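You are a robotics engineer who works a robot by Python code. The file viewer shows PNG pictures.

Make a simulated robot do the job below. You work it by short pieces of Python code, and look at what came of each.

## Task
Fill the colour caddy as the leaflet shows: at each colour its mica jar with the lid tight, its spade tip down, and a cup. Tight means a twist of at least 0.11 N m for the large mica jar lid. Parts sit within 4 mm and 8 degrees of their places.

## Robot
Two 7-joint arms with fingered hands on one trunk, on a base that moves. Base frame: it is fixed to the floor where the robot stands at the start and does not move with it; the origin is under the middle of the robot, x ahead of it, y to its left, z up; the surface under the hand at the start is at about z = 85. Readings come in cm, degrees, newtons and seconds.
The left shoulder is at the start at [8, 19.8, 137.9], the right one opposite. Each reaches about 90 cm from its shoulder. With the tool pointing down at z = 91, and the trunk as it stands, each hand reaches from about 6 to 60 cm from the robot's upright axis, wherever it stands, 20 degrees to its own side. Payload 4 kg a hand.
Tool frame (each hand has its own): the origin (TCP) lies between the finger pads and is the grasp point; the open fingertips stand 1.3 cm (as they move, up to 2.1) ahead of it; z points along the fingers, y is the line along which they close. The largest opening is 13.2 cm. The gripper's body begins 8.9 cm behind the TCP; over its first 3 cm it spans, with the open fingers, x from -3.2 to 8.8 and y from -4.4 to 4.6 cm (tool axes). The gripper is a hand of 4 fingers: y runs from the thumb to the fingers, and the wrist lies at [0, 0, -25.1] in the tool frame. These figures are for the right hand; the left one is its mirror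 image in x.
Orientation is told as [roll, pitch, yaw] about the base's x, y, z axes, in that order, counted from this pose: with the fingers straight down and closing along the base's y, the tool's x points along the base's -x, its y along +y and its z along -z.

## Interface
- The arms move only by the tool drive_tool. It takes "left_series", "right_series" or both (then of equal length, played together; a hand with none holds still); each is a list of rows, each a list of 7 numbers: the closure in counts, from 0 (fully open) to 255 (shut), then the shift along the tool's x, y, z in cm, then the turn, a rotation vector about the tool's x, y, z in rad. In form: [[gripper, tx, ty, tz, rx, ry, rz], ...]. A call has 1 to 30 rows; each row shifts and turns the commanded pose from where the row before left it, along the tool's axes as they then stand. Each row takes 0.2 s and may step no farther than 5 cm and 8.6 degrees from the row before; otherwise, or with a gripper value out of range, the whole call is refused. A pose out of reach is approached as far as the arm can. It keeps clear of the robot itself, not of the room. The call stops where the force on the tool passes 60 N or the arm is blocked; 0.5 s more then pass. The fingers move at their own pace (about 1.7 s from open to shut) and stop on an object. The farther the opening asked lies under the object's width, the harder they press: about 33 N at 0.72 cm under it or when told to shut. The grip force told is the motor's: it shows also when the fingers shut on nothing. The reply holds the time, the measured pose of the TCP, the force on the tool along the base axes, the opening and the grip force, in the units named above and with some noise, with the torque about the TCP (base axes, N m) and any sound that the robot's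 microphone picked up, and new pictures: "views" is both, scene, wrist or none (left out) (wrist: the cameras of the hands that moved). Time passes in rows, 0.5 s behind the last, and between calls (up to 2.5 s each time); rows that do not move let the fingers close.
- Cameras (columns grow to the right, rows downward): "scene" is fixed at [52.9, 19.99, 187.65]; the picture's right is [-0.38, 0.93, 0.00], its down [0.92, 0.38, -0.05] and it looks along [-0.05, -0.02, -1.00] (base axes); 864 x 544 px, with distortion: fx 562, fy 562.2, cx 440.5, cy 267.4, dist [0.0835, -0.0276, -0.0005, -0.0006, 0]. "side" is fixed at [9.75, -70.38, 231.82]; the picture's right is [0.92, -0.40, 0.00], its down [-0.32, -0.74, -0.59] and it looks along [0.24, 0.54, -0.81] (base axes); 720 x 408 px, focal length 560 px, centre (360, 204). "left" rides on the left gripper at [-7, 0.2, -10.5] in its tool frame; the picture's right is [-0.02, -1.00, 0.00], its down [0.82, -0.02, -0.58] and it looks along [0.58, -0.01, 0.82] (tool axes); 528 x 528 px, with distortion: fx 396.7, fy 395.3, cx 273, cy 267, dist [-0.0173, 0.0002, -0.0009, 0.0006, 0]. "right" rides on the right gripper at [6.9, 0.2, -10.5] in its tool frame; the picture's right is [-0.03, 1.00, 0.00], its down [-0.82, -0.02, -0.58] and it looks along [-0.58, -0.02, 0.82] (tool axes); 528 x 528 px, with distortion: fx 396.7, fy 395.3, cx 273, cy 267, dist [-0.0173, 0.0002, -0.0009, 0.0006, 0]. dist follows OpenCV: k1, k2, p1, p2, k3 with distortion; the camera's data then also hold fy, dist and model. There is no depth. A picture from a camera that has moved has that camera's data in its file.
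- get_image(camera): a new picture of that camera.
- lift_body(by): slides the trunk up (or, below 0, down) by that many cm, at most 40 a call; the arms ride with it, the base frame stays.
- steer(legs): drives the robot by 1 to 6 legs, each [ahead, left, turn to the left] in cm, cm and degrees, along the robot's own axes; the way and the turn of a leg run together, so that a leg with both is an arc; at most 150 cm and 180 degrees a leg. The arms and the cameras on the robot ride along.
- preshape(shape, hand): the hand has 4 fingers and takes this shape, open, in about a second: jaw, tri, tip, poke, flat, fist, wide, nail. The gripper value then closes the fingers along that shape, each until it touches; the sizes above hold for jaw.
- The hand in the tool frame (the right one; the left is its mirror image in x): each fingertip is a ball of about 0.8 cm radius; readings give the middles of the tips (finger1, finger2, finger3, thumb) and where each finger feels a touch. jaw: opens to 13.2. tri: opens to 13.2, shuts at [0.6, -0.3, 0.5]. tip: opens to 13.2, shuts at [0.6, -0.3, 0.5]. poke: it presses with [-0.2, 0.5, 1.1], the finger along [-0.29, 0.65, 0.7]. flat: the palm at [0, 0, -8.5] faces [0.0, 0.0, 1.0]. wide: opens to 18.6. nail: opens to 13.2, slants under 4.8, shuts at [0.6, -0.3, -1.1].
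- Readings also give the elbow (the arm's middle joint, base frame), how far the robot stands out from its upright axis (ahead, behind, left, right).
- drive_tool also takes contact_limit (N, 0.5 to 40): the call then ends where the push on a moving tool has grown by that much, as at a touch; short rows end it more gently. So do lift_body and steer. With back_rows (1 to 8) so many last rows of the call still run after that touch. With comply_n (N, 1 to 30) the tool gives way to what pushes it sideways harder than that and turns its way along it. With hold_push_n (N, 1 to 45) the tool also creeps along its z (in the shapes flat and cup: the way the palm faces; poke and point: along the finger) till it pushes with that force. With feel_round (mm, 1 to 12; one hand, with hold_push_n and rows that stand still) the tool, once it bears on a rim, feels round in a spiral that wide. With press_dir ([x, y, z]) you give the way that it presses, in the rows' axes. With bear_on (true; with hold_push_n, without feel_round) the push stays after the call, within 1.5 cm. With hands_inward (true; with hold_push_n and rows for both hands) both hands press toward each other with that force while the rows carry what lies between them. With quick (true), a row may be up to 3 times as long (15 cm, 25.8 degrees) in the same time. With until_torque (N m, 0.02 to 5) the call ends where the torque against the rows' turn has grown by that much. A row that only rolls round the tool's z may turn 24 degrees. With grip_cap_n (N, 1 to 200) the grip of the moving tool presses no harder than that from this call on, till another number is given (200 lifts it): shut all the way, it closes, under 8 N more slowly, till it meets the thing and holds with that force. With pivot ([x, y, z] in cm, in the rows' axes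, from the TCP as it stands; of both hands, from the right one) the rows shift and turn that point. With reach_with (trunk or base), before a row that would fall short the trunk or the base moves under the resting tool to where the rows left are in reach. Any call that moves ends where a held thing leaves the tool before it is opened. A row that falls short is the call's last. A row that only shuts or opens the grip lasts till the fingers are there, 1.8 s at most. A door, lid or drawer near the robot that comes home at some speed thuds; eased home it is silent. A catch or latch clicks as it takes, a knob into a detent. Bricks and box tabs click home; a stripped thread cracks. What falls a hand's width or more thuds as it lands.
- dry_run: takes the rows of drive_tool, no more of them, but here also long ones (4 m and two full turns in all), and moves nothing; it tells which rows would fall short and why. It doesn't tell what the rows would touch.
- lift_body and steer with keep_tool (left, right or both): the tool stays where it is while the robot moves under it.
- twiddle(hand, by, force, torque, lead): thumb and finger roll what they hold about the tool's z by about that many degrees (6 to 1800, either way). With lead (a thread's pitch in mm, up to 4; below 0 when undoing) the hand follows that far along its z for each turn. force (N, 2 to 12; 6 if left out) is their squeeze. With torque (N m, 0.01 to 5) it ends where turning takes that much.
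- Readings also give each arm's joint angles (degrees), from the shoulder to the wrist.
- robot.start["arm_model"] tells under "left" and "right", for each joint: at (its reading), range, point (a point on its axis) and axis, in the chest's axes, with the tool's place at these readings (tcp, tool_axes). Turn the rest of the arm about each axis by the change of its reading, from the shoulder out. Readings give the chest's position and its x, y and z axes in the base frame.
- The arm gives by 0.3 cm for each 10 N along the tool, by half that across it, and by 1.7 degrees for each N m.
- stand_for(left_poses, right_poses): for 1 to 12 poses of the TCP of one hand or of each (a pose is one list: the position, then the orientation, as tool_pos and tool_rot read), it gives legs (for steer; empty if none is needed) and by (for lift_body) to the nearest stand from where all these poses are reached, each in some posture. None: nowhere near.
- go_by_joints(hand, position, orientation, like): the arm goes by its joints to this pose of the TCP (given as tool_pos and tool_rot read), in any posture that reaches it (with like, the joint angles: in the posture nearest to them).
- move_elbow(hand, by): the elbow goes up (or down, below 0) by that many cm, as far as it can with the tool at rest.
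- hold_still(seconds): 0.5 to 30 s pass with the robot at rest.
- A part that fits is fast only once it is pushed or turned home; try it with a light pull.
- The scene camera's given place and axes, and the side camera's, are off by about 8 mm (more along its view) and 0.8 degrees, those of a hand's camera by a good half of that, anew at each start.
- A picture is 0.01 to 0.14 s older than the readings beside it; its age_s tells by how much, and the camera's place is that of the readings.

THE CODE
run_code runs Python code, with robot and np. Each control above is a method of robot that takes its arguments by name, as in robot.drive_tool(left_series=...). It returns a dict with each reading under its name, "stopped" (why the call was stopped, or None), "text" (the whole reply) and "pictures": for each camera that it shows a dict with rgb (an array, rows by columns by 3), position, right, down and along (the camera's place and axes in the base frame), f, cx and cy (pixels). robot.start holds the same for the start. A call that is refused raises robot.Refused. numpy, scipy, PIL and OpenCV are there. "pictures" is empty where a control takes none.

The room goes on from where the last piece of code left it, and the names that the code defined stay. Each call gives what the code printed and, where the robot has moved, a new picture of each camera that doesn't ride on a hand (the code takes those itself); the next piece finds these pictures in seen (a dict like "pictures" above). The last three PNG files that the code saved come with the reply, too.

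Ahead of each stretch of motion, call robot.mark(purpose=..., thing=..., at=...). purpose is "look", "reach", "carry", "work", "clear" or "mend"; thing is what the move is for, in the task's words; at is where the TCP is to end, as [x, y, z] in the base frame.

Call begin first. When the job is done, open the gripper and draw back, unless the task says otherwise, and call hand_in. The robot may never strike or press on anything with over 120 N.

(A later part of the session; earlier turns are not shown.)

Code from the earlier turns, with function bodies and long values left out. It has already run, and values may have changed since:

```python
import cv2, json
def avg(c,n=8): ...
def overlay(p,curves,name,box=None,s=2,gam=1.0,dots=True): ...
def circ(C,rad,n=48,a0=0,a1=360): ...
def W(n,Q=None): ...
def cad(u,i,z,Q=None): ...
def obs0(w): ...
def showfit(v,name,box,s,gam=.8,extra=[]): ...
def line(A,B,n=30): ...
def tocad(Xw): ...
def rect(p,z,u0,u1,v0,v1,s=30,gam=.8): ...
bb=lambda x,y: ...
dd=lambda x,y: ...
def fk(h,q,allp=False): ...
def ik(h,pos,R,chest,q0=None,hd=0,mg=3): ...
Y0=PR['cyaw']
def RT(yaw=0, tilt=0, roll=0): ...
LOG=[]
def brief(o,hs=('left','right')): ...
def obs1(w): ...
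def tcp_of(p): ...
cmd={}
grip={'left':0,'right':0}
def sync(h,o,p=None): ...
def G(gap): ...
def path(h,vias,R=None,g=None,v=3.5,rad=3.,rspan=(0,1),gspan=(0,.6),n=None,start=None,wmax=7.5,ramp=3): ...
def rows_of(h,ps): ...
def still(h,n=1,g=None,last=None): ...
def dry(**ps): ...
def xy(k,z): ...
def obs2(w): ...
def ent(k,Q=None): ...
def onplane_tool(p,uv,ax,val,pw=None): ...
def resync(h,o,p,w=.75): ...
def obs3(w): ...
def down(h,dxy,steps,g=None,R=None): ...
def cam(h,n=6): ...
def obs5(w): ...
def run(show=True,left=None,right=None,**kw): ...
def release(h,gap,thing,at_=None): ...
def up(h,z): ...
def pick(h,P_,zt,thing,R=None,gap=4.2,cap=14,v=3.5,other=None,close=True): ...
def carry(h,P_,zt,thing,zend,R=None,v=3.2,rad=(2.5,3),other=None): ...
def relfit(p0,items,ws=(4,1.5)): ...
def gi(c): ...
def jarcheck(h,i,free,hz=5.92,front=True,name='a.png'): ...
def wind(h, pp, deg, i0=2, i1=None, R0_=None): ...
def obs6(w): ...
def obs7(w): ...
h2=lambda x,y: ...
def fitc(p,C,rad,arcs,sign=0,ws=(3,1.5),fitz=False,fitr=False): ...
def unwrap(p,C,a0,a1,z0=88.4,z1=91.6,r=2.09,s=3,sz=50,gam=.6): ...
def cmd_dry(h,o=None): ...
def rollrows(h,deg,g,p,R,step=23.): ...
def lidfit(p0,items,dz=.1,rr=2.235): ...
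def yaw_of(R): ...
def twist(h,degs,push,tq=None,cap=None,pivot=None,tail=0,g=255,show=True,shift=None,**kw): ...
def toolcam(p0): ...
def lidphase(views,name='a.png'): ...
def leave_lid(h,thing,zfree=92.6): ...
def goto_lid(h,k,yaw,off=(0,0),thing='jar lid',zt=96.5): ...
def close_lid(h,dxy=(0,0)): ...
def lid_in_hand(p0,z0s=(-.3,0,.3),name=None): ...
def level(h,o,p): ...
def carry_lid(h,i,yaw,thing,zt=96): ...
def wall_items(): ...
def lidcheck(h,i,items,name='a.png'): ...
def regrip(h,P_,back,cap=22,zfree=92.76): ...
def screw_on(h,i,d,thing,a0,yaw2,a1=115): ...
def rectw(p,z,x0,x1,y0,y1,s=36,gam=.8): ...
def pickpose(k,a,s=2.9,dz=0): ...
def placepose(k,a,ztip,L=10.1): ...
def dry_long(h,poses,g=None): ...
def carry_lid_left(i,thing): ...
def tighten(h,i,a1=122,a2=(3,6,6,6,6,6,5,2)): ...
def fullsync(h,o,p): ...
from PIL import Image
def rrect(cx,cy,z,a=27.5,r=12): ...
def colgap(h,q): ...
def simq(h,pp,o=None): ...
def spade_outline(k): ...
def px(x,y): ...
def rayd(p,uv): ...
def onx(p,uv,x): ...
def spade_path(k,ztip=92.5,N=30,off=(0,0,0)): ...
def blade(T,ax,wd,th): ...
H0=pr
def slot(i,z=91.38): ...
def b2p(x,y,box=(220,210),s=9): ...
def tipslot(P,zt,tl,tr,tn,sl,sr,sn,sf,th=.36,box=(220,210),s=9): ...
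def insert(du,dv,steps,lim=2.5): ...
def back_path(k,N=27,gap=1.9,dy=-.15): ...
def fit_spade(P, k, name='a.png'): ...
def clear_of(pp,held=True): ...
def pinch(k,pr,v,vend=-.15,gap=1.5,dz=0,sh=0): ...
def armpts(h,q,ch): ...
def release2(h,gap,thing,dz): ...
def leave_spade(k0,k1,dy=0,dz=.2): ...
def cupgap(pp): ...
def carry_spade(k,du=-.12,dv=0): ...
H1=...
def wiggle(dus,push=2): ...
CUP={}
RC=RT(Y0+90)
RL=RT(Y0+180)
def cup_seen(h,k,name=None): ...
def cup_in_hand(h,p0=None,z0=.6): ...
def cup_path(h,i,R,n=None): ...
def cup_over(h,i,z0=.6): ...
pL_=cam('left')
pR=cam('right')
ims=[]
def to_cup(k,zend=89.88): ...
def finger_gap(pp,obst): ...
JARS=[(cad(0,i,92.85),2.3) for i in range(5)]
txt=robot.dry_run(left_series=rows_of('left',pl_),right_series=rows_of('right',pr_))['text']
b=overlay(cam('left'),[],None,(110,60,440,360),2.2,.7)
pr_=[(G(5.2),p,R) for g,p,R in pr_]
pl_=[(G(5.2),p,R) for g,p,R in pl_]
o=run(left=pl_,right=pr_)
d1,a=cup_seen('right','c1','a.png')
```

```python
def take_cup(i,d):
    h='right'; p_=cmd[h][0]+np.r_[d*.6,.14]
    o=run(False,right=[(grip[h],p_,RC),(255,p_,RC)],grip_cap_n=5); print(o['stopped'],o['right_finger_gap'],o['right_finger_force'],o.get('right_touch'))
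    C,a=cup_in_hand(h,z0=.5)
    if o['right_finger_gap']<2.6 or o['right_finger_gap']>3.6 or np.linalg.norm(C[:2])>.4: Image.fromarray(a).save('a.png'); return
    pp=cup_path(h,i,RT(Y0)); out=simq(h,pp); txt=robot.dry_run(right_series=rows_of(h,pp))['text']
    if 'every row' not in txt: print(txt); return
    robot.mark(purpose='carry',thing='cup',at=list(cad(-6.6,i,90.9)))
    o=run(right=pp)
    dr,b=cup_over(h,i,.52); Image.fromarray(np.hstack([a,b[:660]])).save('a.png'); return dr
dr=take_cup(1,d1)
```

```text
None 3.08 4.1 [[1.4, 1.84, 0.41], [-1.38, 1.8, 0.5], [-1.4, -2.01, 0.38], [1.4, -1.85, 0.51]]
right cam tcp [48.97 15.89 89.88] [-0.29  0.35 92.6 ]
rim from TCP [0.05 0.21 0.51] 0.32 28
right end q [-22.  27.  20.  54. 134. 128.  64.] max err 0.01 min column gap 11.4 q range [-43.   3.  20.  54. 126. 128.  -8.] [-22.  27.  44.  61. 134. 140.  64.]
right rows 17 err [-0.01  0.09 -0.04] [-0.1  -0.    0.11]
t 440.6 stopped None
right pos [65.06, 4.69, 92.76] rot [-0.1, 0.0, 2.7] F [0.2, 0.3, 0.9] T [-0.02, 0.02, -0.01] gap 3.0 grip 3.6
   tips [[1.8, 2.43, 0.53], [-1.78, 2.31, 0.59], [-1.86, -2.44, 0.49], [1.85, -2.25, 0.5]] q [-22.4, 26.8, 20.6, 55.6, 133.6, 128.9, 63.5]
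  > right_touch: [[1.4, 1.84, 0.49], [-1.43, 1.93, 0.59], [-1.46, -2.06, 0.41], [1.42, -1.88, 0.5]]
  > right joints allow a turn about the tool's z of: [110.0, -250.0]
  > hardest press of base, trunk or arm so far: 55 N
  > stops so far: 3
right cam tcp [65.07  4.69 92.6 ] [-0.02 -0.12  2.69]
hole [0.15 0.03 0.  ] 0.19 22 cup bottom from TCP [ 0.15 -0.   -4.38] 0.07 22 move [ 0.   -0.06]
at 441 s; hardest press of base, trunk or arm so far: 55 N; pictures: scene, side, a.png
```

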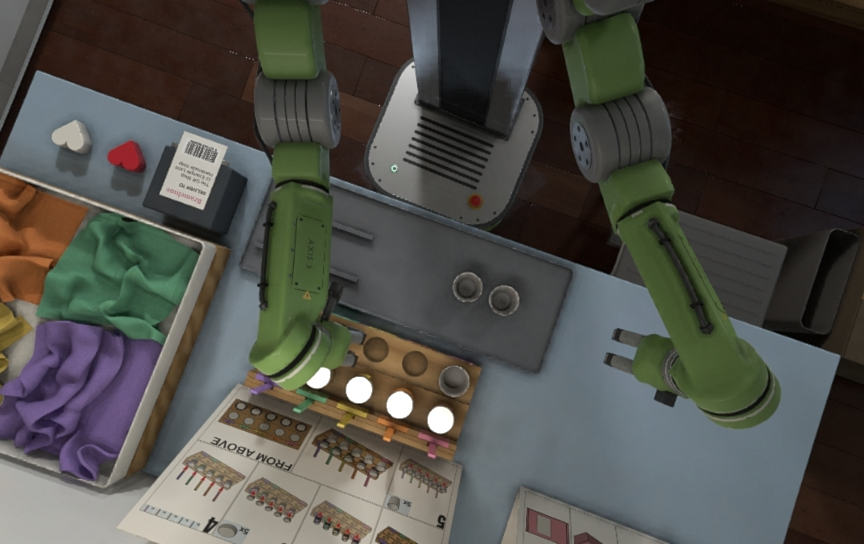

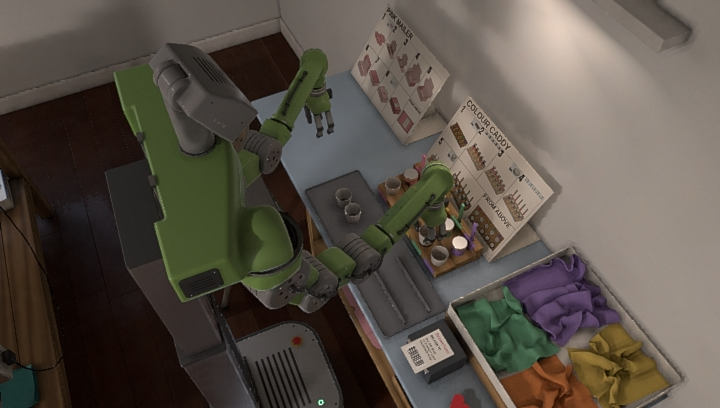

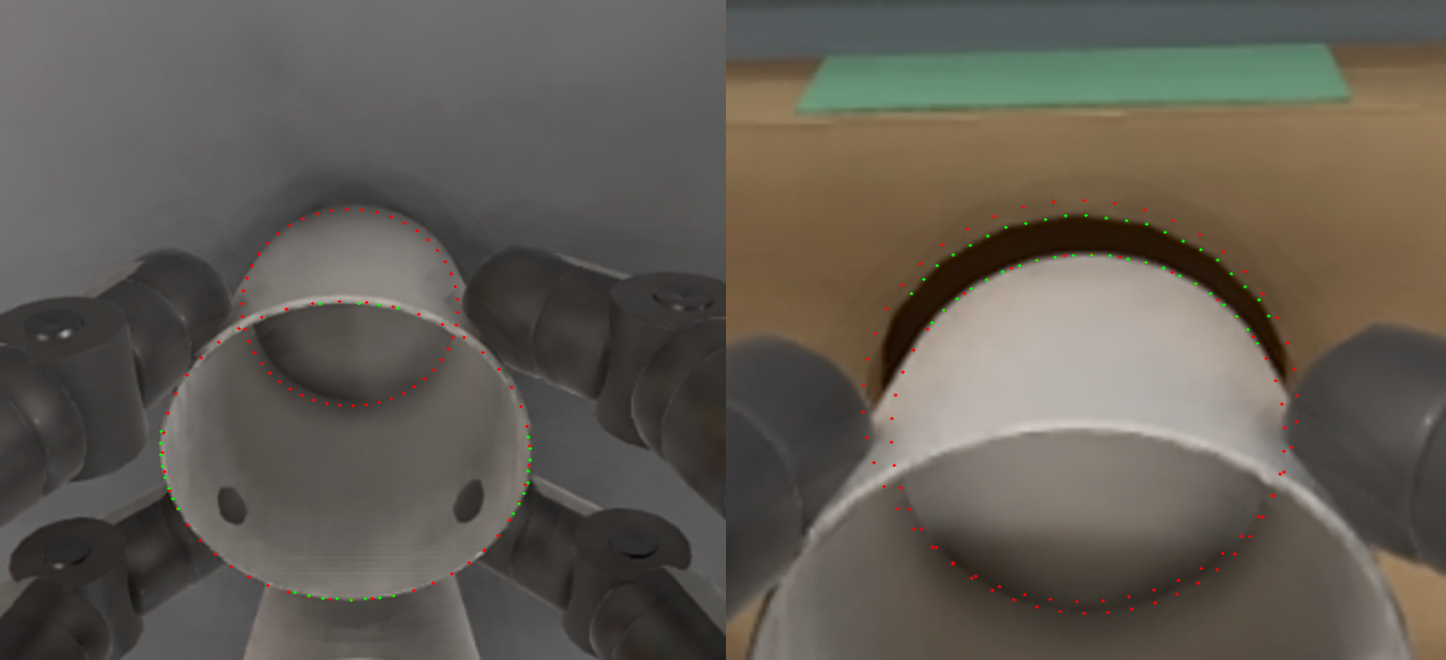

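```python
PLACED=[0,4]
def seat_cup(i,dr):
    h='right'; o=run(right=down(h,dr*.6,[.3,.4,.4,.3,.2,.12,.1,.1,.1,.1,.1]),contact_limit=2)
    p0=cam(h); C,a=cup_in_hand(h,p0,.5); z=(tcp_of(p0)[0][2]+o['right_tool_pos'][2])/2; print('TCP z',z,'rim z',z+C[2])
    if z>91.12 or not o['stopped']: Image.fromarray(a).save('a.png'); return False
    o=release(h,4.9,'cup',up(h,93.9)); print(o['stopped'],o['right_finger_gap'],o.get('right_touch'))
    Image.fromarray(np.hstack([a,overlay(cam(h),[],None,(110,60,440,360),2.2,.7)])).save('a.png'); PLACED.append(i); return True
def next_cup(k):
    h='right'; pp=to_cup(k,89.98); pp=[(G(4.9) if j<4 else G(5.3),p,R) for j,(g,p,R) in enumerate(pp)]; out=simq(h,pp)
    o=LOG[-1]; ch=np.array(o['chest position']); L_=armpts('left',o['left_joint angles'],ch)
    dmin=min(np.linalg.norm(armpts(h,q,ch)[:,None]-L_[None],axis=2).min() for q,_,_ in out)
    gp=finger_gap(pp,[(cad(-6.6,i,91.4),2.55) for i in PLACED]); print('arms',dmin,'jars',finger_gap(pp,JARS),'placed',gp,'tray cups',finger_gap(pp,[(CUP[f'c{j}'],2.55) for j in range(int(k[1]),4)]))
    txt=robot.dry_run(right_series=rows_of(h,pp))['text']
    if 'every row' not in txt or dmin<13 or gp<0: print(txt); return
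    robot.mark(purpose='reach',thing='cup',at=list(pp[-1][1]))
    o=run(right=pp); d,a=cup_seen(h,k,'b.png'); return d
if seat_cup(1,dr): d2=next_cup('c2')
```

```text
right rows 11 err [-0.03  0.11  0.  ] [-0.05 -0.15  0.1 ]
t 443.1 stopped stopped in row 10 (right hand): the force on the tool changed by as much as was asked; the commanded pose now lies on the row's line, as far along as the tool got
right pos [65.04, 4.67, 90.78] rot [0.0, -0.1, 2.7] F [0.2, 0.1, 1.4] T [-0.02, 0.01, 0.0] gap 3.0 grip 3.4
   tips [[1.8, 2.43, 0.53], [-1.78, 2.31, 0.59], [-1.86, -2.44, 0.49], [1.85, -2.25, 0.5]] q [-22.4, 27.5, 17.8, 54.9, 136.4, 124.4, 66.3]
  > right_touch: [[1.41, 1.78, 0.54], [-1.4, 1.85, 0.52], [-1.45, -1.97, 0.45], [1.39, -1.88, 0.47]]
  > right joints allow a turn about the tool's z of: [100.0, -250.0]
  > hardest press of base, trunk or arm so far: 55 N
  > stops so far: 3
  > stopped in row 10 (right hand): the force on the tool changed by as much as was asked; the commanded pose now lies on the row's line, as far along as the tool got
right cam tcp [65.05  4.69 90.78] [-0.12 -0.2   2.69]
rim from TCP [ 0.24 -0.01  0.5 ] 0.18 32
TCP z 90.78247854067087 rim z 91.28720529756201
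None 4.78 None
right cam tcp [64.93  4.65 90.74] [-0.08 -0.17  2.65]
right end q [-49.  17.  29.  54. 136. 125.   3.] max err 0.01 min column gap 12.4 q range [-49.  15.  18.  54. 130. 125.  -6.] [-22.  28.  36.  58. 136. 135.  66.]
arms 21.64251480920706 jars 2.28 placed 0.26 tray cups 0.45
right rows 18 err [0.09 0.06 0.01] [-0.1  -0.    0.01]
t 448.9 stopped None
right pos [48.84, 22.45, 89.99] rot [0.0, 0.1, 92.6] F [0.4, 0.7, 0.7] T [0.02, 0.01, -0.01] gap 5.2 grip 0.0
   tips [[1.87, 3.34, 0.41], [-1.84, 3.39, 0.56], [-1.77, -3.36, 0.56], [1.89, -3.37, 0.5]] q [-49.2, 17.0, 28.8, 54.7, 135.9, 125.1, 2.7]
  > right joints allow a turn about the tool's z of: [170.0, -180.0]
  > hardest press of base, trunk or arm so far: 55 N
  > stops so far: 3
right cam tcp [48.81 22.42 89.9 ] [-0.08  0.18 92.57]
c2 from TCP [-0.03  0.02  0.56] 0.26 30
at 449 s; hardest press of base, trunk or arm so far: 55 N; pictures: scene, side, a.png, b.png
```

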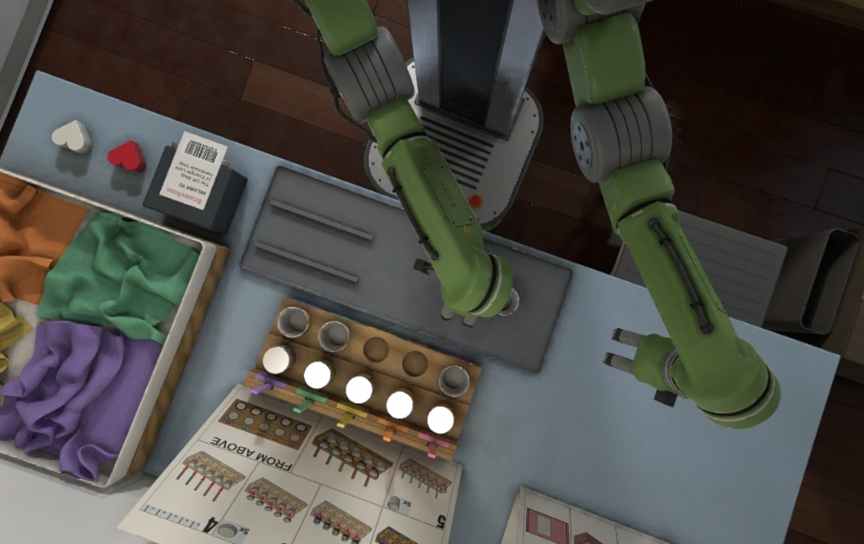

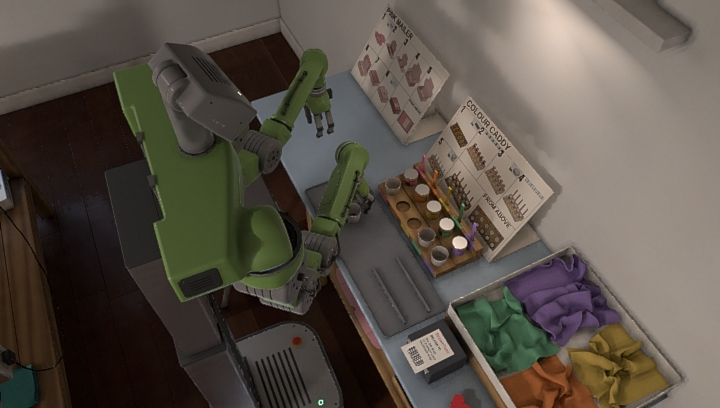

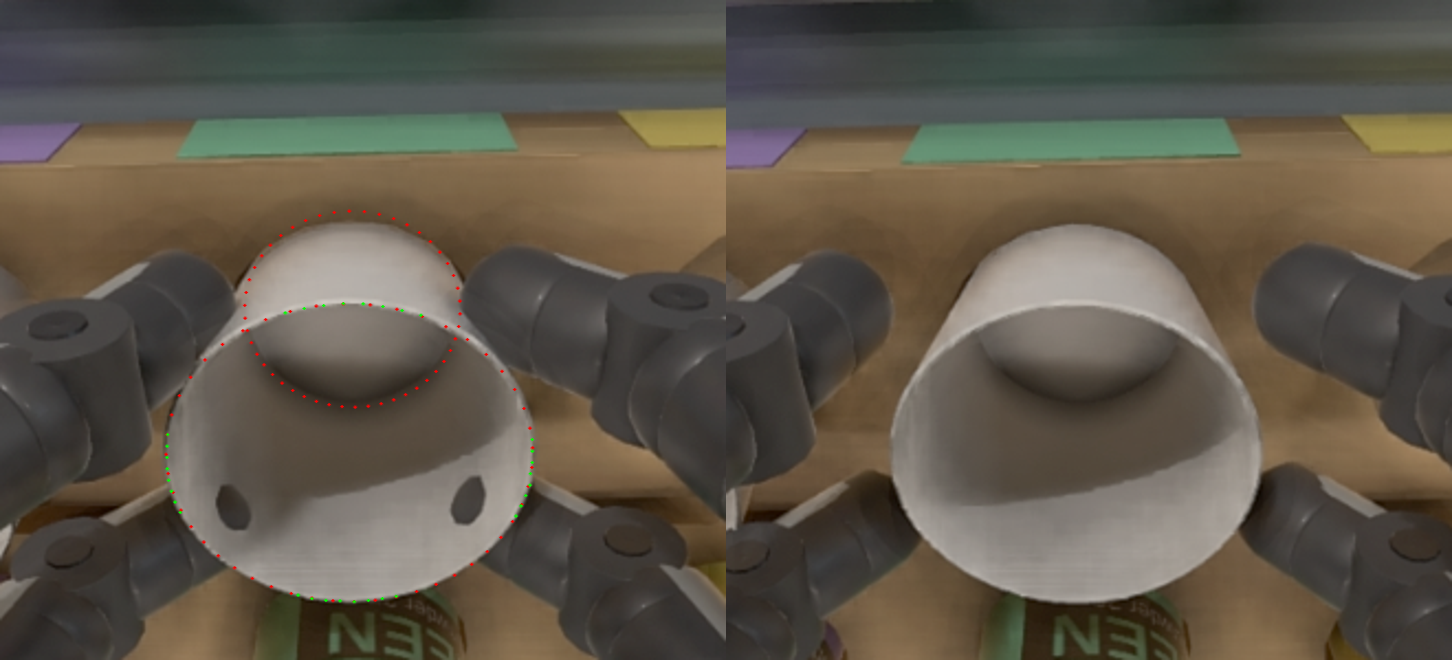

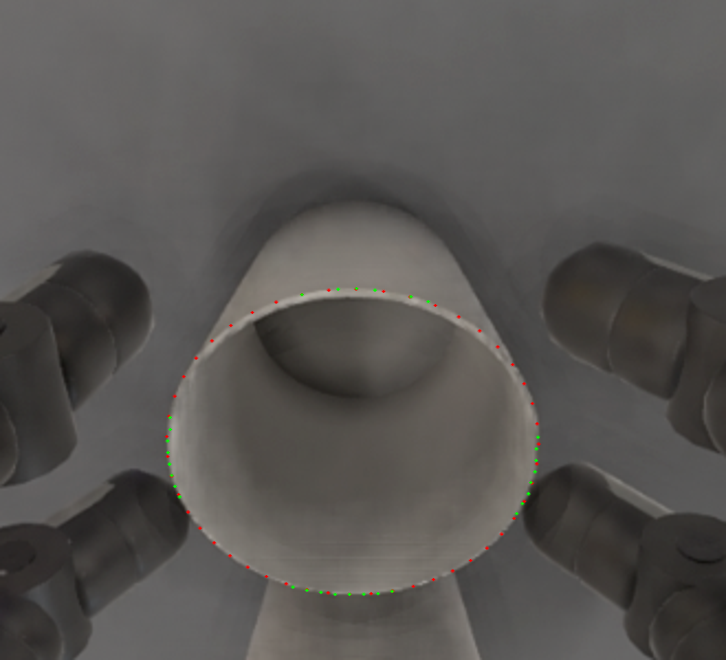

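```python
def take_cup(i,d):
    h='right'
    o=run(False,right=[(255,cmd[h][0],RC)],grip_cap_n=5); print(o['stopped'],o['right_finger_gap'],o['right_finger_force'],o.get('right_touch'))
    C,a=cup_in_hand(h,z0=.5)
    if o['right_finger_gap']<2.6 or o['right_finger_gap']>3.6 or np.linalg.norm(C[:2])>.4: Image.fromarray(a).save('a.png'); return
    pp=cup_path(h,i,RT(Y0)); out=simq(h,pp); txt=robot.dry_run(right_series=rows_of(h,pp))['text']
    gap=min(np.linalg.norm((p-cad(-6.6,j,0))[:2]) for g,p,R in pp for j in PLACED)-5.1; print('cup to placed cups',gap)
    if 'every row' not in txt or gap<1: print(txt); return
    robot.mark(purpose='carry',thing='cup',at=list(cad(-6.6,i,90.9)))
    o=run(right=pp)
    dr,b=cup_over(h,i,.48); Image.fromarray(np.hstack([a,b[:660]])).save('a.png'); return dr
dr=take_cup(2,d2)
```

```text
None 3.11 4.6 [[1.4, 1.86, 0.35], [-1.36, 1.84, 0.38], [-1.38, -1.87, 0.53], [1.51, -1.86, 0.38]]
right cam tcp [48.81 22.42 89.89] [-0.07  0.2  92.57]
rim from TCP [-0.03  0.17  0.53] 0.15 32
right end q [-29.  37.  13.  49. 138. 122.  74.] max err 0.01 min column gap 12.5 q range [-49.  16.  13.  49. 130. 122.   1.] [-29.  37.  33.  56. 138. 135.  74.]
cup to placed cups 2.1047837197479327
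right rows 17 err [ 0.02 -0.06  0.04] [ 0.01 -0.2   0.11]
t 454.0 stopped None
right pos [64.77, 11.74, 92.84] rot [0.0, -0.2, 2.7] F [-0.5, -0.9, 0.0] T [0.03, -0.04, -0.01] gap 3.07 grip 4.6
   tips [[1.84, 2.5, 0.48], [-1.78, 2.24, 0.47], [-1.75, -2.23, 0.53], [1.88, -2.35, 0.52]] q [-29.3, 36.3, 13.1, 50.1, 137.2, 123.2, 73.9]
  > right_touch: [[1.46, 1.94, 0.44], [-1.44, 1.92, 0.43], [-1.35, -1.82, 0.53], [1.49, -1.93, 0.4]]
  > right joints allow a turn about the tool's z of: [100.0, -250.0]
  > hardest press of base, trunk or arm so far: 55 N
  > stops so far: 3
right cam tcp [64.71 11.83 92.72] [ 0.05 -0.12  2.66]
hole [0.06 0.04 0.  ] 0.18 22 cup bottom from TCP [ 0.13  0.04 -4.42] 0.14 22 move [-0.03 -0.03]
at 454 s; hardest press of base, trunk or arm so far: 55 N; pictures: scene, side, a.png
```

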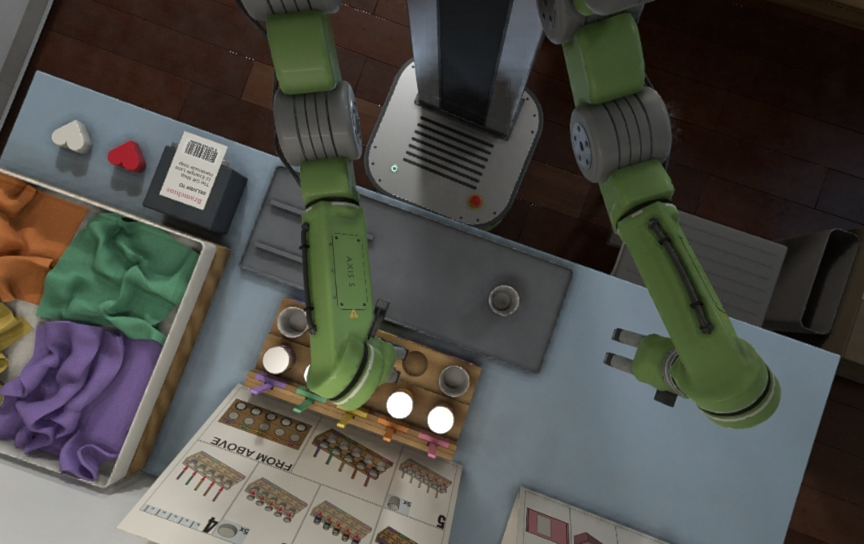

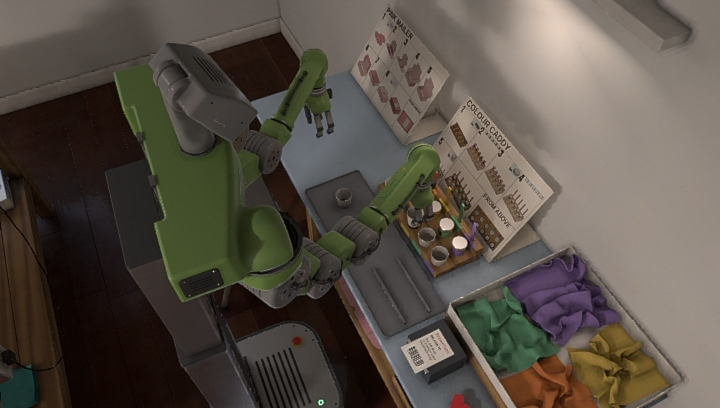

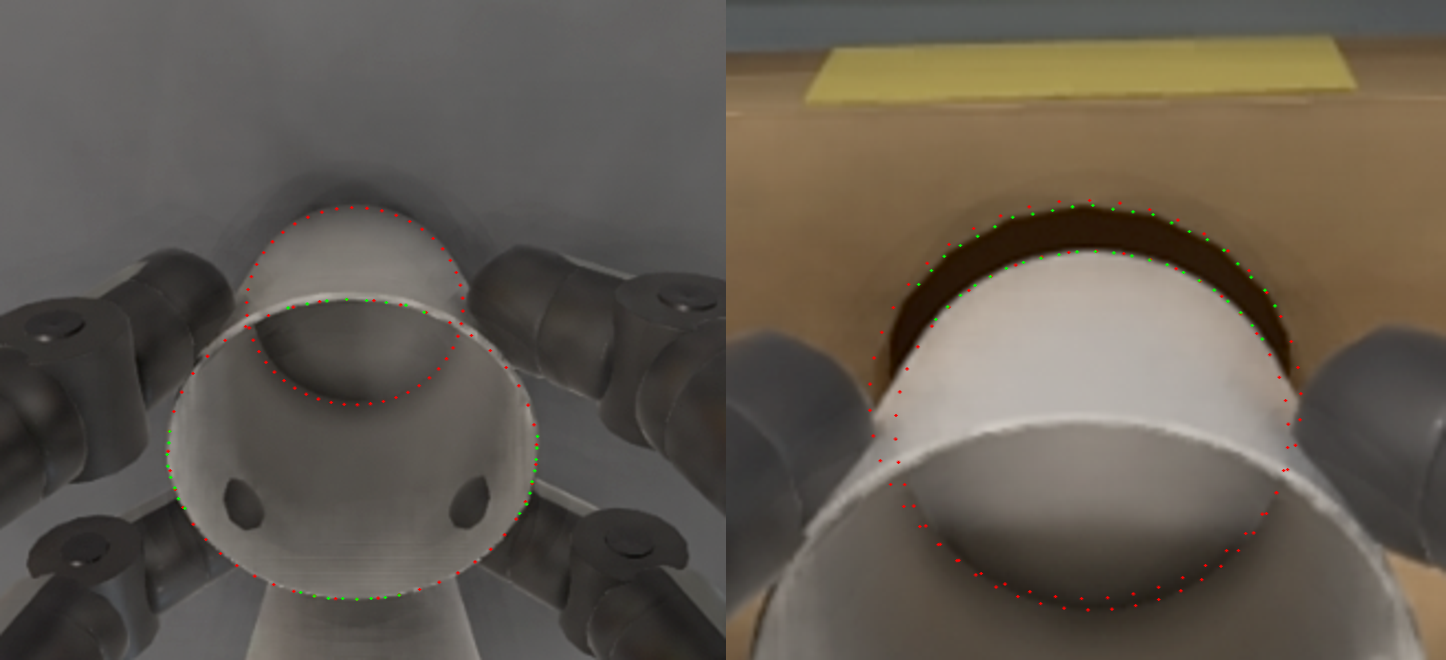

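```python
d3=None
if seat_cup(2,dr): d3=next_cup('c3')
```

```text
right rows 11 err [ 0.06 -0.06 -0.  ] [ 0.05 -0.21  0.13]
t 457.0 stopped stopped in row 11 (right hand): the force on the tool changed by as much as was asked; the commanded pose now lies on the row's line, as far along as the tool got
right pos [64.8, 11.65, 90.81] rot [0.0, -0.2, 2.8] F [0.5, -0.4, 1.6] T [0.03, 0.04, -0.02] gap 3.06 grip 4.8
   tips [[1.77, 2.36, 0.48], [-1.78, 2.24, 0.47], [-1.75, -2.23, 0.53], [1.8, -2.33, 0.53]] q [-29.2, 37.3, 10.3, 48.7, 140.1, 118.2, 76.7]
  > right_touch: [[1.43, 1.95, 0.37], [-1.41, 1.89, 0.43], [-1.38, -1.84, 0.33], [1.43, -1.94, 0.41]]
  > right joints allow a turn about the tool's z of: [90.0, -250.0]
  > hardest press of base, trunk or arm so far: 55 N
  > stops so far: 3
  > stopped in row 11 (right hand): the force on the tool changed by as much as was asked; the commanded pose now lies on the row's line, as far along as the tool got
right cam tcp [64.78 11.8  90.79] [ 0.09 -0.22  2.65]
rim from TCP [0.12 0.06 0.61] 0.28 32
TCP z 90.79848147210993 rim z 91.40692797203977
None 4.9 None
right cam tcp [64.73 11.79 90.91] [-0.03 -0.14  2.81]
right end q [-54.  34.  16.  45. 141. 116.  13.] max err 0.01 min column gap 13.9 q range [-54.  30.  10.  45. 134. 116.   5.] [-29.  38.  23.  52. 141. 128.  76.]
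arms 16.651561245905793 jars 2.31 placed 0.27 tray cups 0.45
right rows 18 err [0.   0.11 0.  ] [-0.4  -0.12 -0.19]
t 462.2 stopped None
right pos [48.46, 29.1, 89.98] rot [-0.1, 0.4, 92.4] F [-0.2, -0.1, -0.7] T [0.02, -0.01, -0.01] gap 5.23 grip 0.0
   tips [[1.84, 3.52, 0.56], [-1.79, 3.39, 0.54], [-1.83, -3.38, 0.44], [1.9, -3.34, 0.51]] q [-53.9, 33.6, 16.2, 44.9, 140.9, 116.3, 12.8]
  > right joints allow a turn about the tool's z of: [160.0, -190.0]
  > hardest press of base, trunk or arm so far: 55 N
  > stops so far: 3
right cam tcp [48.55 28.97 89.93] [-0.01  0.35 92.44]
c3 from TCP [-0.03  0.12  0.53] 0.25 31
at 462 s; hardest press of base, trunk or arm so far: 55 N; pictures: scene, side, a.png, b.png
```

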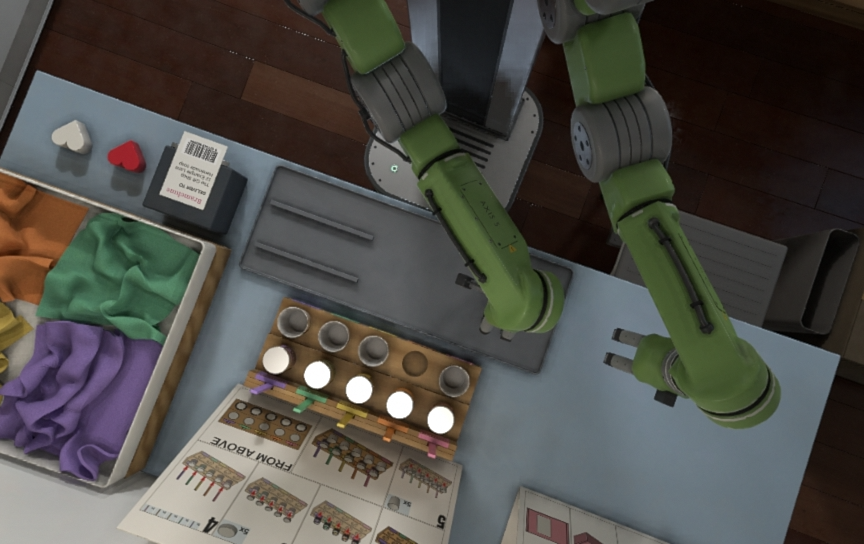

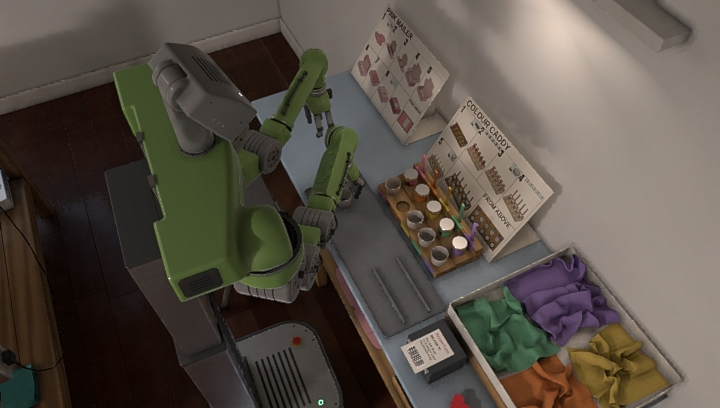

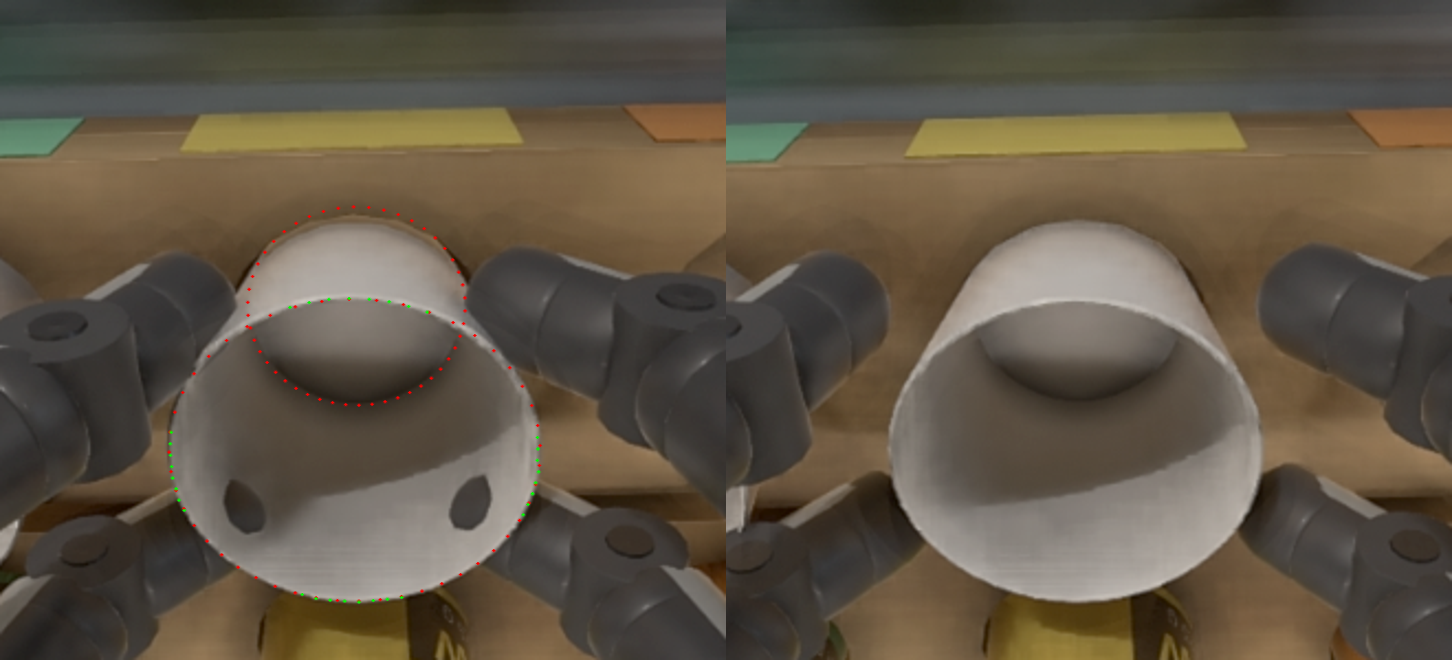

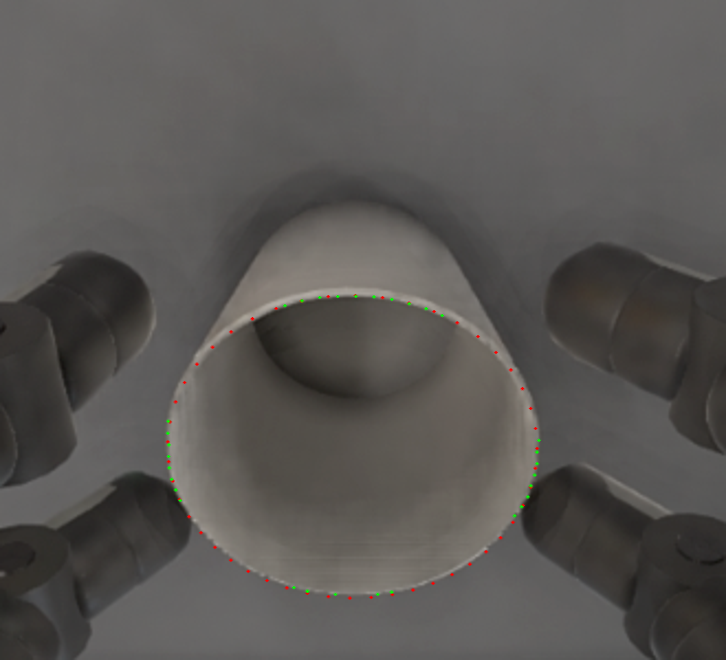

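```python
def cup_path(h,i,R,n=None):
    F=cad(-6.6,i,92.8)
    return path(h,[up(h,94.4),cad(-13,i+.1,94.4),F+[0,0,1.6],F],R,v=2.6,rad=[2.5,3,1.4],rspan=(.08,.8),ramp=3,n=n,wmax=8.3)
dr=take_cup(3,d3)
```

```text
None 3.24 4.7 [[1.34, 1.89, 0.43], [-1.42, 1.91, 0.35], [-1.45, -1.92, 0.4], [1.4, -1.84, 0.4]]
right cam tcp [48.6  29.01 89.82] [-0.13  0.32 92.36]
rim from TCP [-0.03  0.23  0.54] 0.23 32
right end q [-36.  52.   2.  37. 144. 111.  87.] max err 0.01 min column gap 13.9 q range [-54.  31.   2.  37. 133. 111.  11.] [-36.  52.  22.  53. 144. 130.  87.]
cup to placed cups 2.0665361238630027
right rows 18 err [-0.02 -0.07  0.01] [-0.4  -0.02  0.01]
t 468.2 stopped None
right pos [64.4, 18.93, 92.81] rot [-0.4, 0.0, 2.6] F [-0.1, 0.3, -1.2] T [0.0, 0.05, 0.0] gap 3.17 grip 5.1
   tips [[1.84, 2.28, 0.45], [-1.76, 2.28, 0.52], [-1.79, -2.3, 0.54], [1.9, -2.19, 0.55]] q [-35.6, 51.5, 2.3, 37.8, 143.3, 111.6, 86.8]
  > right_touch: [[1.42, 1.92, 0.4], [-1.35, 1.94, 0.32], [-1.41, -1.91, 0.3], [1.52, -1.78, 0.39]]
  > right joints allow a turn about the tool's z of: [80.0, -260.0]
  > hardest press of base, trunk or arm so far: 55 N
  > stops so far: 3
right cam tcp [64.41 18.92 92.71] [-0.35 -0.15  2.58]
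hole [ 0.06 -0.1   0.  ] 0.2 22 cup bottom from TCP [ 0.19  0.05 -4.42] 0.07 22 move [-0.12 -0.06]
at 468 s; hardest press of base, trunk or arm so far: 55 N; pictures: scene, side, a.png
```

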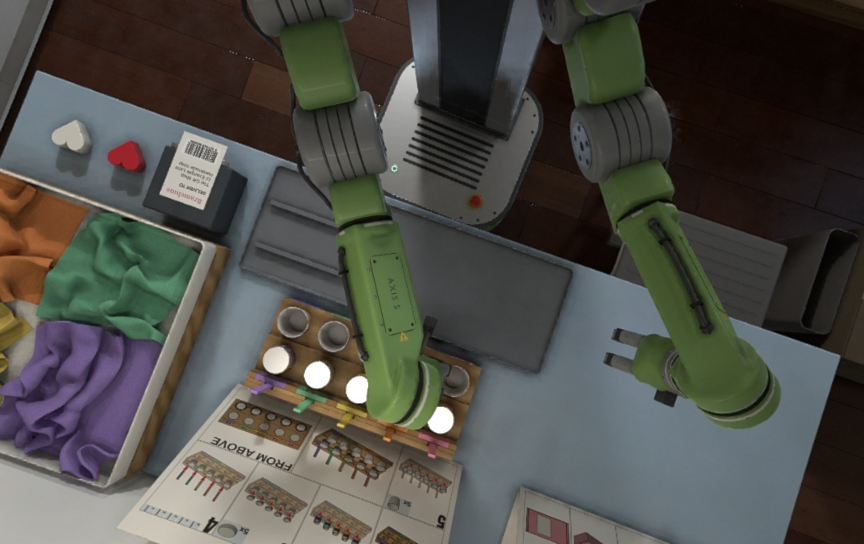

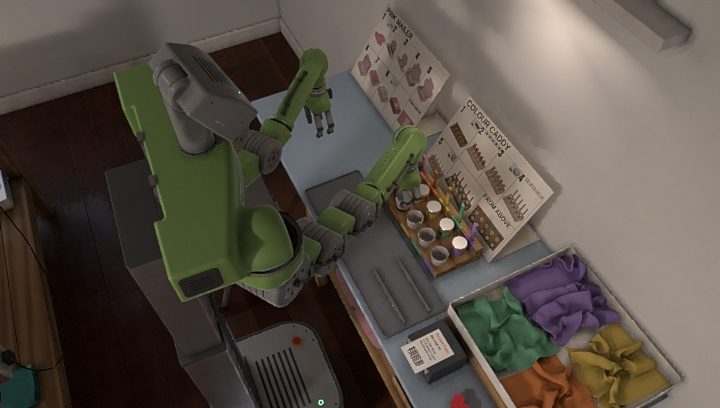

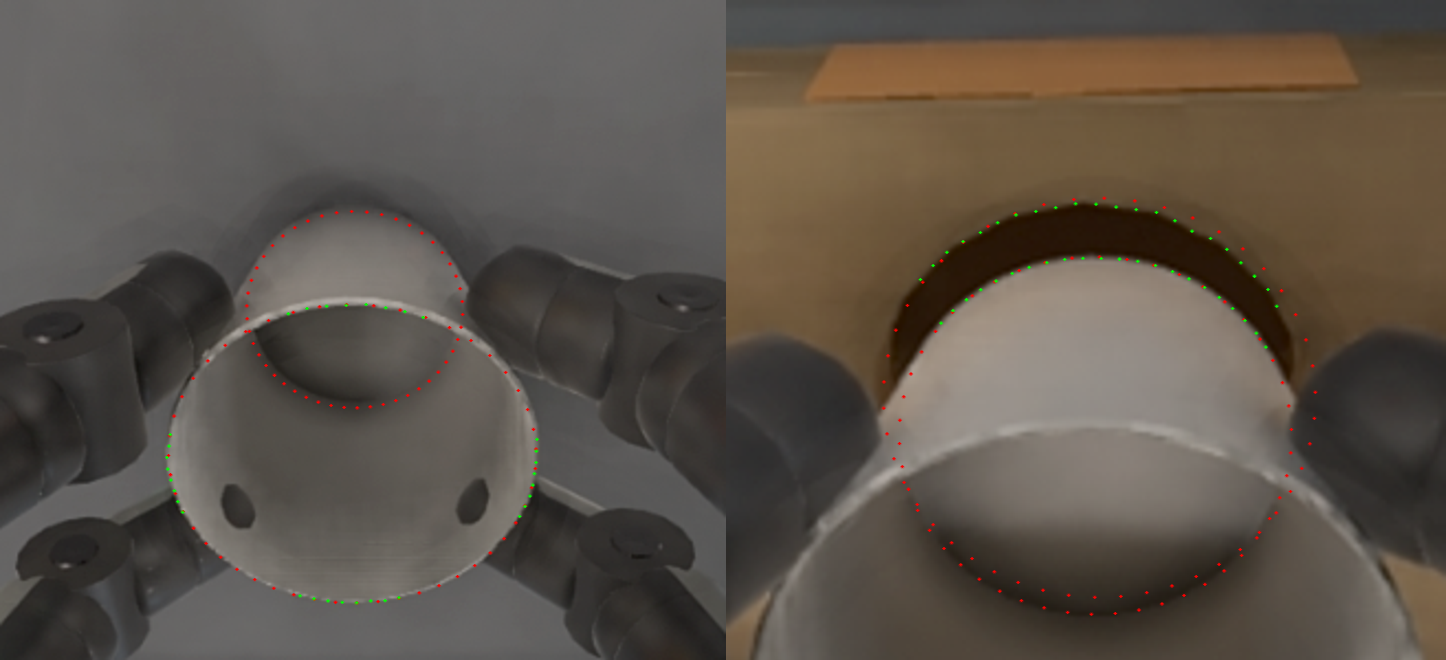

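```python
if seat_cup(3,dr*1.2):
    h='right'; pp=path(h,[up(h,95.5),[51,7,102]],RT(Y0),v=2.8,rad=1.8,ramp=3); out=simq(h,pp)
    gp=finger_gap(pp,[(cad(-6.6,i,91.4),2.55) for i in PLACED]); txt=robot.dry_run(right_series=rows_of(h,pp))['text']; print(gp,txt)
    if 'every row' in txt and gp>0:
        robot.mark(purpose='clear',thing='cup',at=[51,7,102]); o=run(right=pp)
        FR=cam('right'); overlay(FR,[],'b.png',None,2,.7)
```

```text
right rows 11 err [ 0.21 -0.01 -0.  ] [-0.32 -0.22 -0.02]
t 471.0 stopped stopped in row 11 (right hand): the force on the tool changed by as much as was asked; the commanded pose now lies on the row's line, as far along as the tool got
right pos [64.53, 18.95, 90.73] rot [-0.3, -0.2, 2.6] F [0.0, 0.5, 2.0] T [0.02, 0.0, 0.05] gap 3.14 grip 5.0
   tips [[1.84, 2.28, 0.45], [-1.76, 2.28, 0.52], [-1.79, -2.3, 0.54], [1.9, -2.19, 0.55]] q [-35.5, 54.0, -1.2, 34.5, 146.3, 105.5, 89.7]
  > right_touch: [[1.32, 1.95, 0.39], [-1.37, 1.85, 0.36], [-1.41, -1.78, 0.44], [1.45, -1.83, 0.43]]
  > right joints allow a turn about the tool's z of: [80.0, -260.0]
  > hardest press of base, trunk or arm so far: 55 N
  > stops so far: 3
  > stopped in row 11 (right hand): the force on the tool changed by as much as was asked; the commanded pose now lies on the row's line, as far along as the tool got
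right cam tcp [64.55 18.94 90.68] [-0.35 -0.21  2.55]
rim from TCP [0.24 0.06 0.53] 0.18 30
TCP z 90.7034012403528 rim z 91.23581267720257
None 4.97 None
right cam tcp [64.35 18.97 90.72] [-0.34  0.02  2.65]
right end q [-33. -12.  70.  58. 109. 161.  49.] max err 0.01 min column gap 9.9 q range [-35. -12.  -0.  36. 109. 108.  49.] [-33.  53.  70.  64. 146. 161.  89.]
0.21 every row is in reach
right fingertips at the last pose, as now bent (base frame): [[49.0, 10.2, 101.5], [52.6, 10.3, 101.5], [52.9, 3.9, 101.6], [49.3, 3.8, 101.5]]
right rows 11 err [-0.03  0.12  0.12] [ 0.01 -0.2   0.01]
t 475.4 stopped None
right pos [50.97, 7.12, 102.12] rot [0.0, -0.2, 2.6] F [-1.0, 0.3, 0.3] T [0.02, 0.0, 0.02] gap 5.02 grip 0.0
   tips [[1.81, 3.23, 0.45], [-1.87, 3.22, 0.48], [-1.78, -3.31, 0.44], [1.8, -3.26, 0.5]] q [-32.9, -10.6, 68.2, 60.9, 104.5, 165.0, 45.0]
  > right joints allow a turn about the tool's z of: [120.0, -240.0]
  > hardest press of base, trunk or arm so far: 55 N
  > stops so far: 3
right cam tcp [ 50.95   6.97 102.14] [-0.18 -0.2   2.58]
at 475 s; hardest press of base, trunk or arm so far: 55 N; pictures: scene, side, a.png, b.png
```

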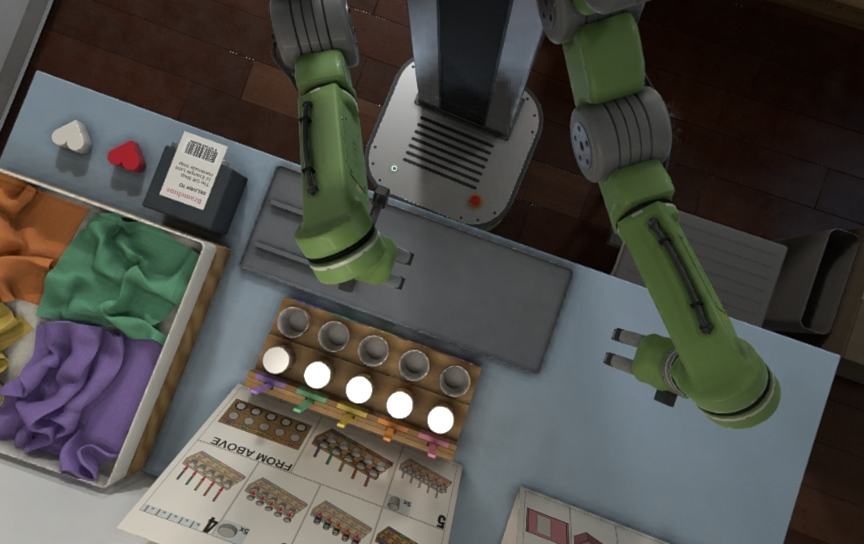

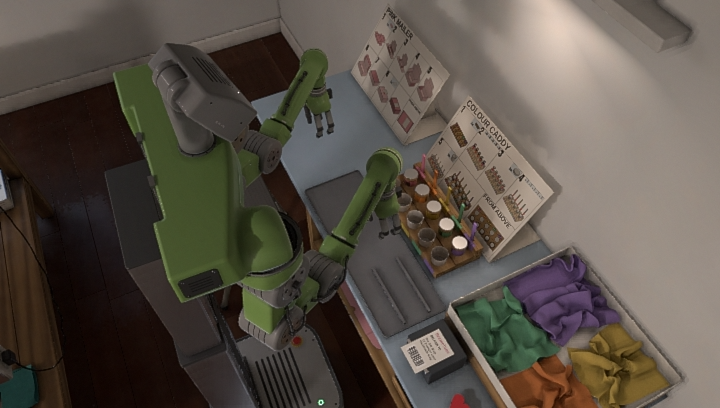

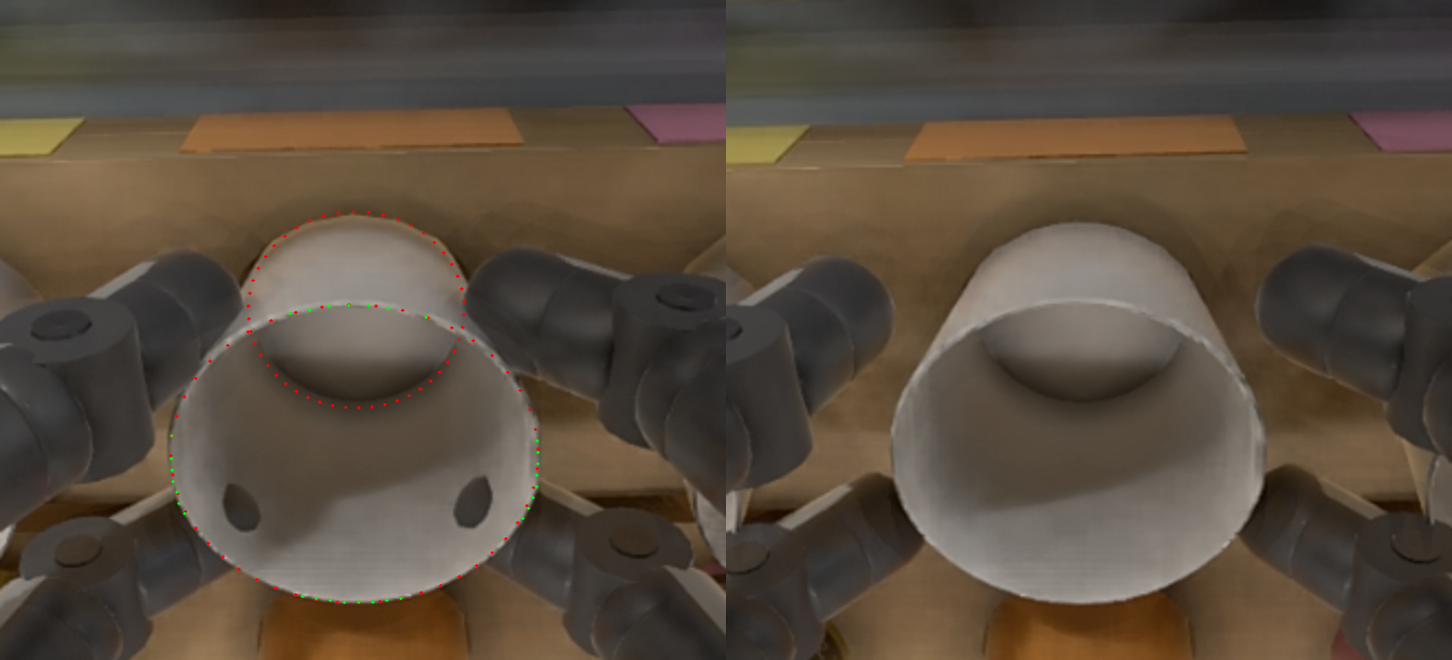

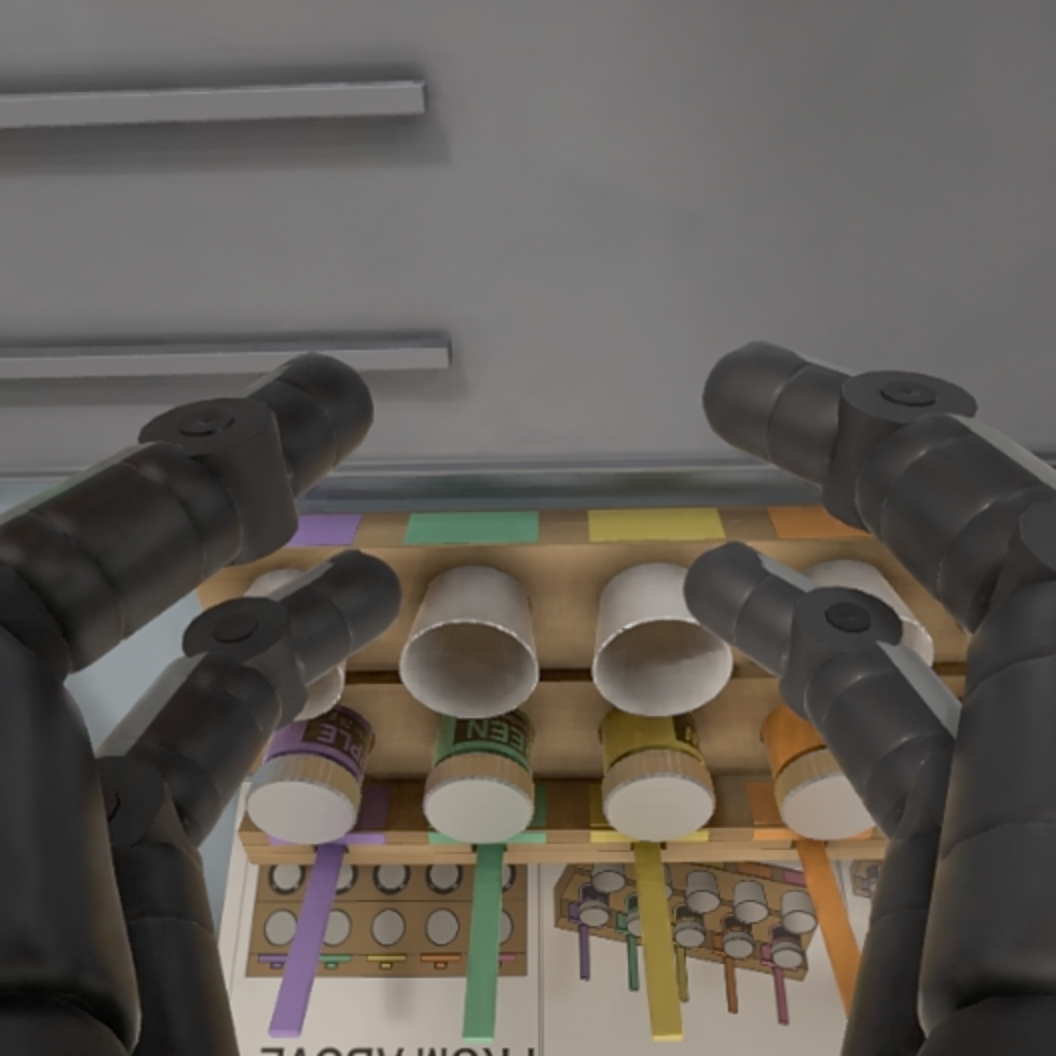

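```python
ps=W(avg('scene',10)); pd=W(avg('side',10)); pr=W(FR); cur=[]
for i in range(5):
    Cc,_,uv,e=fitc(ps,cad(-6.6,i,91.35),2.55,[(0,360)],0,ws=(2,1.2))
    Cl,_,uv2,e2=fitc(ps,cad(0,i,92.75),2.235,[(0,360)],0,ws=(2,1.2))
    Cd,_,uv3,e3=fitc(pd,cad(0,i,92.75),2.235,[(-60,100)],0,ws=(2,1.2))
    print(i,'cup',np.round(Cc-cad(-6.6,i,91.35),2)[:2],round(e,2),'lid',np.round(Cl-cad(0,i,92.75),2)[:2],round(e2,2),'lid (side cam)',np.round(Cd-cad(0,i,92.75),2)[:2],round(e3,2))
    cur+=[circ(cad(-6.6,i,91.35),2.55)[::3],circ(cad(0,i,92.75),2.235)[::3],np.array([cad(4.45,i+s*.6/7.21,99.15) for s in(-1,1)])]
overlay(ps,cur,'a.png',(235,285,495,475),5,.8)
overlay(pd,cur,'b.png',(375,140,495,285),8,.7)
overlay(pr,cur,'c.png',(90,250,490,528),3.2,.7)
# spade tops from the hand camera and the scene camera
```

```text
0 cup [ 0.03 -0.12] 0.26 lid [-0.04 -0.01] 0.31 lid (side cam) [-0.04 -0.02] 0.05
1 cup [-0.06 -0.05] 0.32 lid [-0.04 -0.01] 0.39 lid (side cam) [-0.04  0.02] 0.03
2 cup [-0.06 -0.08] 0.42 lid [-0.08  0.01] 0.36 lid (side cam) [-0.11  0.07] 0.05
3 cup [-0.08  0.04] 0.27 lid [-0.01  0.04] 0.46 lid (side cam) [-0.02  0.06] 0.07
4 cup [0.06 0.14] 0.32 lid [-0.05 -0.14] 0.4 lid (side cam) [-0.06 -0.13] 0.09
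at 475 s; hardest press of base, trunk or arm so far: 55 N; pictures: a.png, b.png, c.png
```

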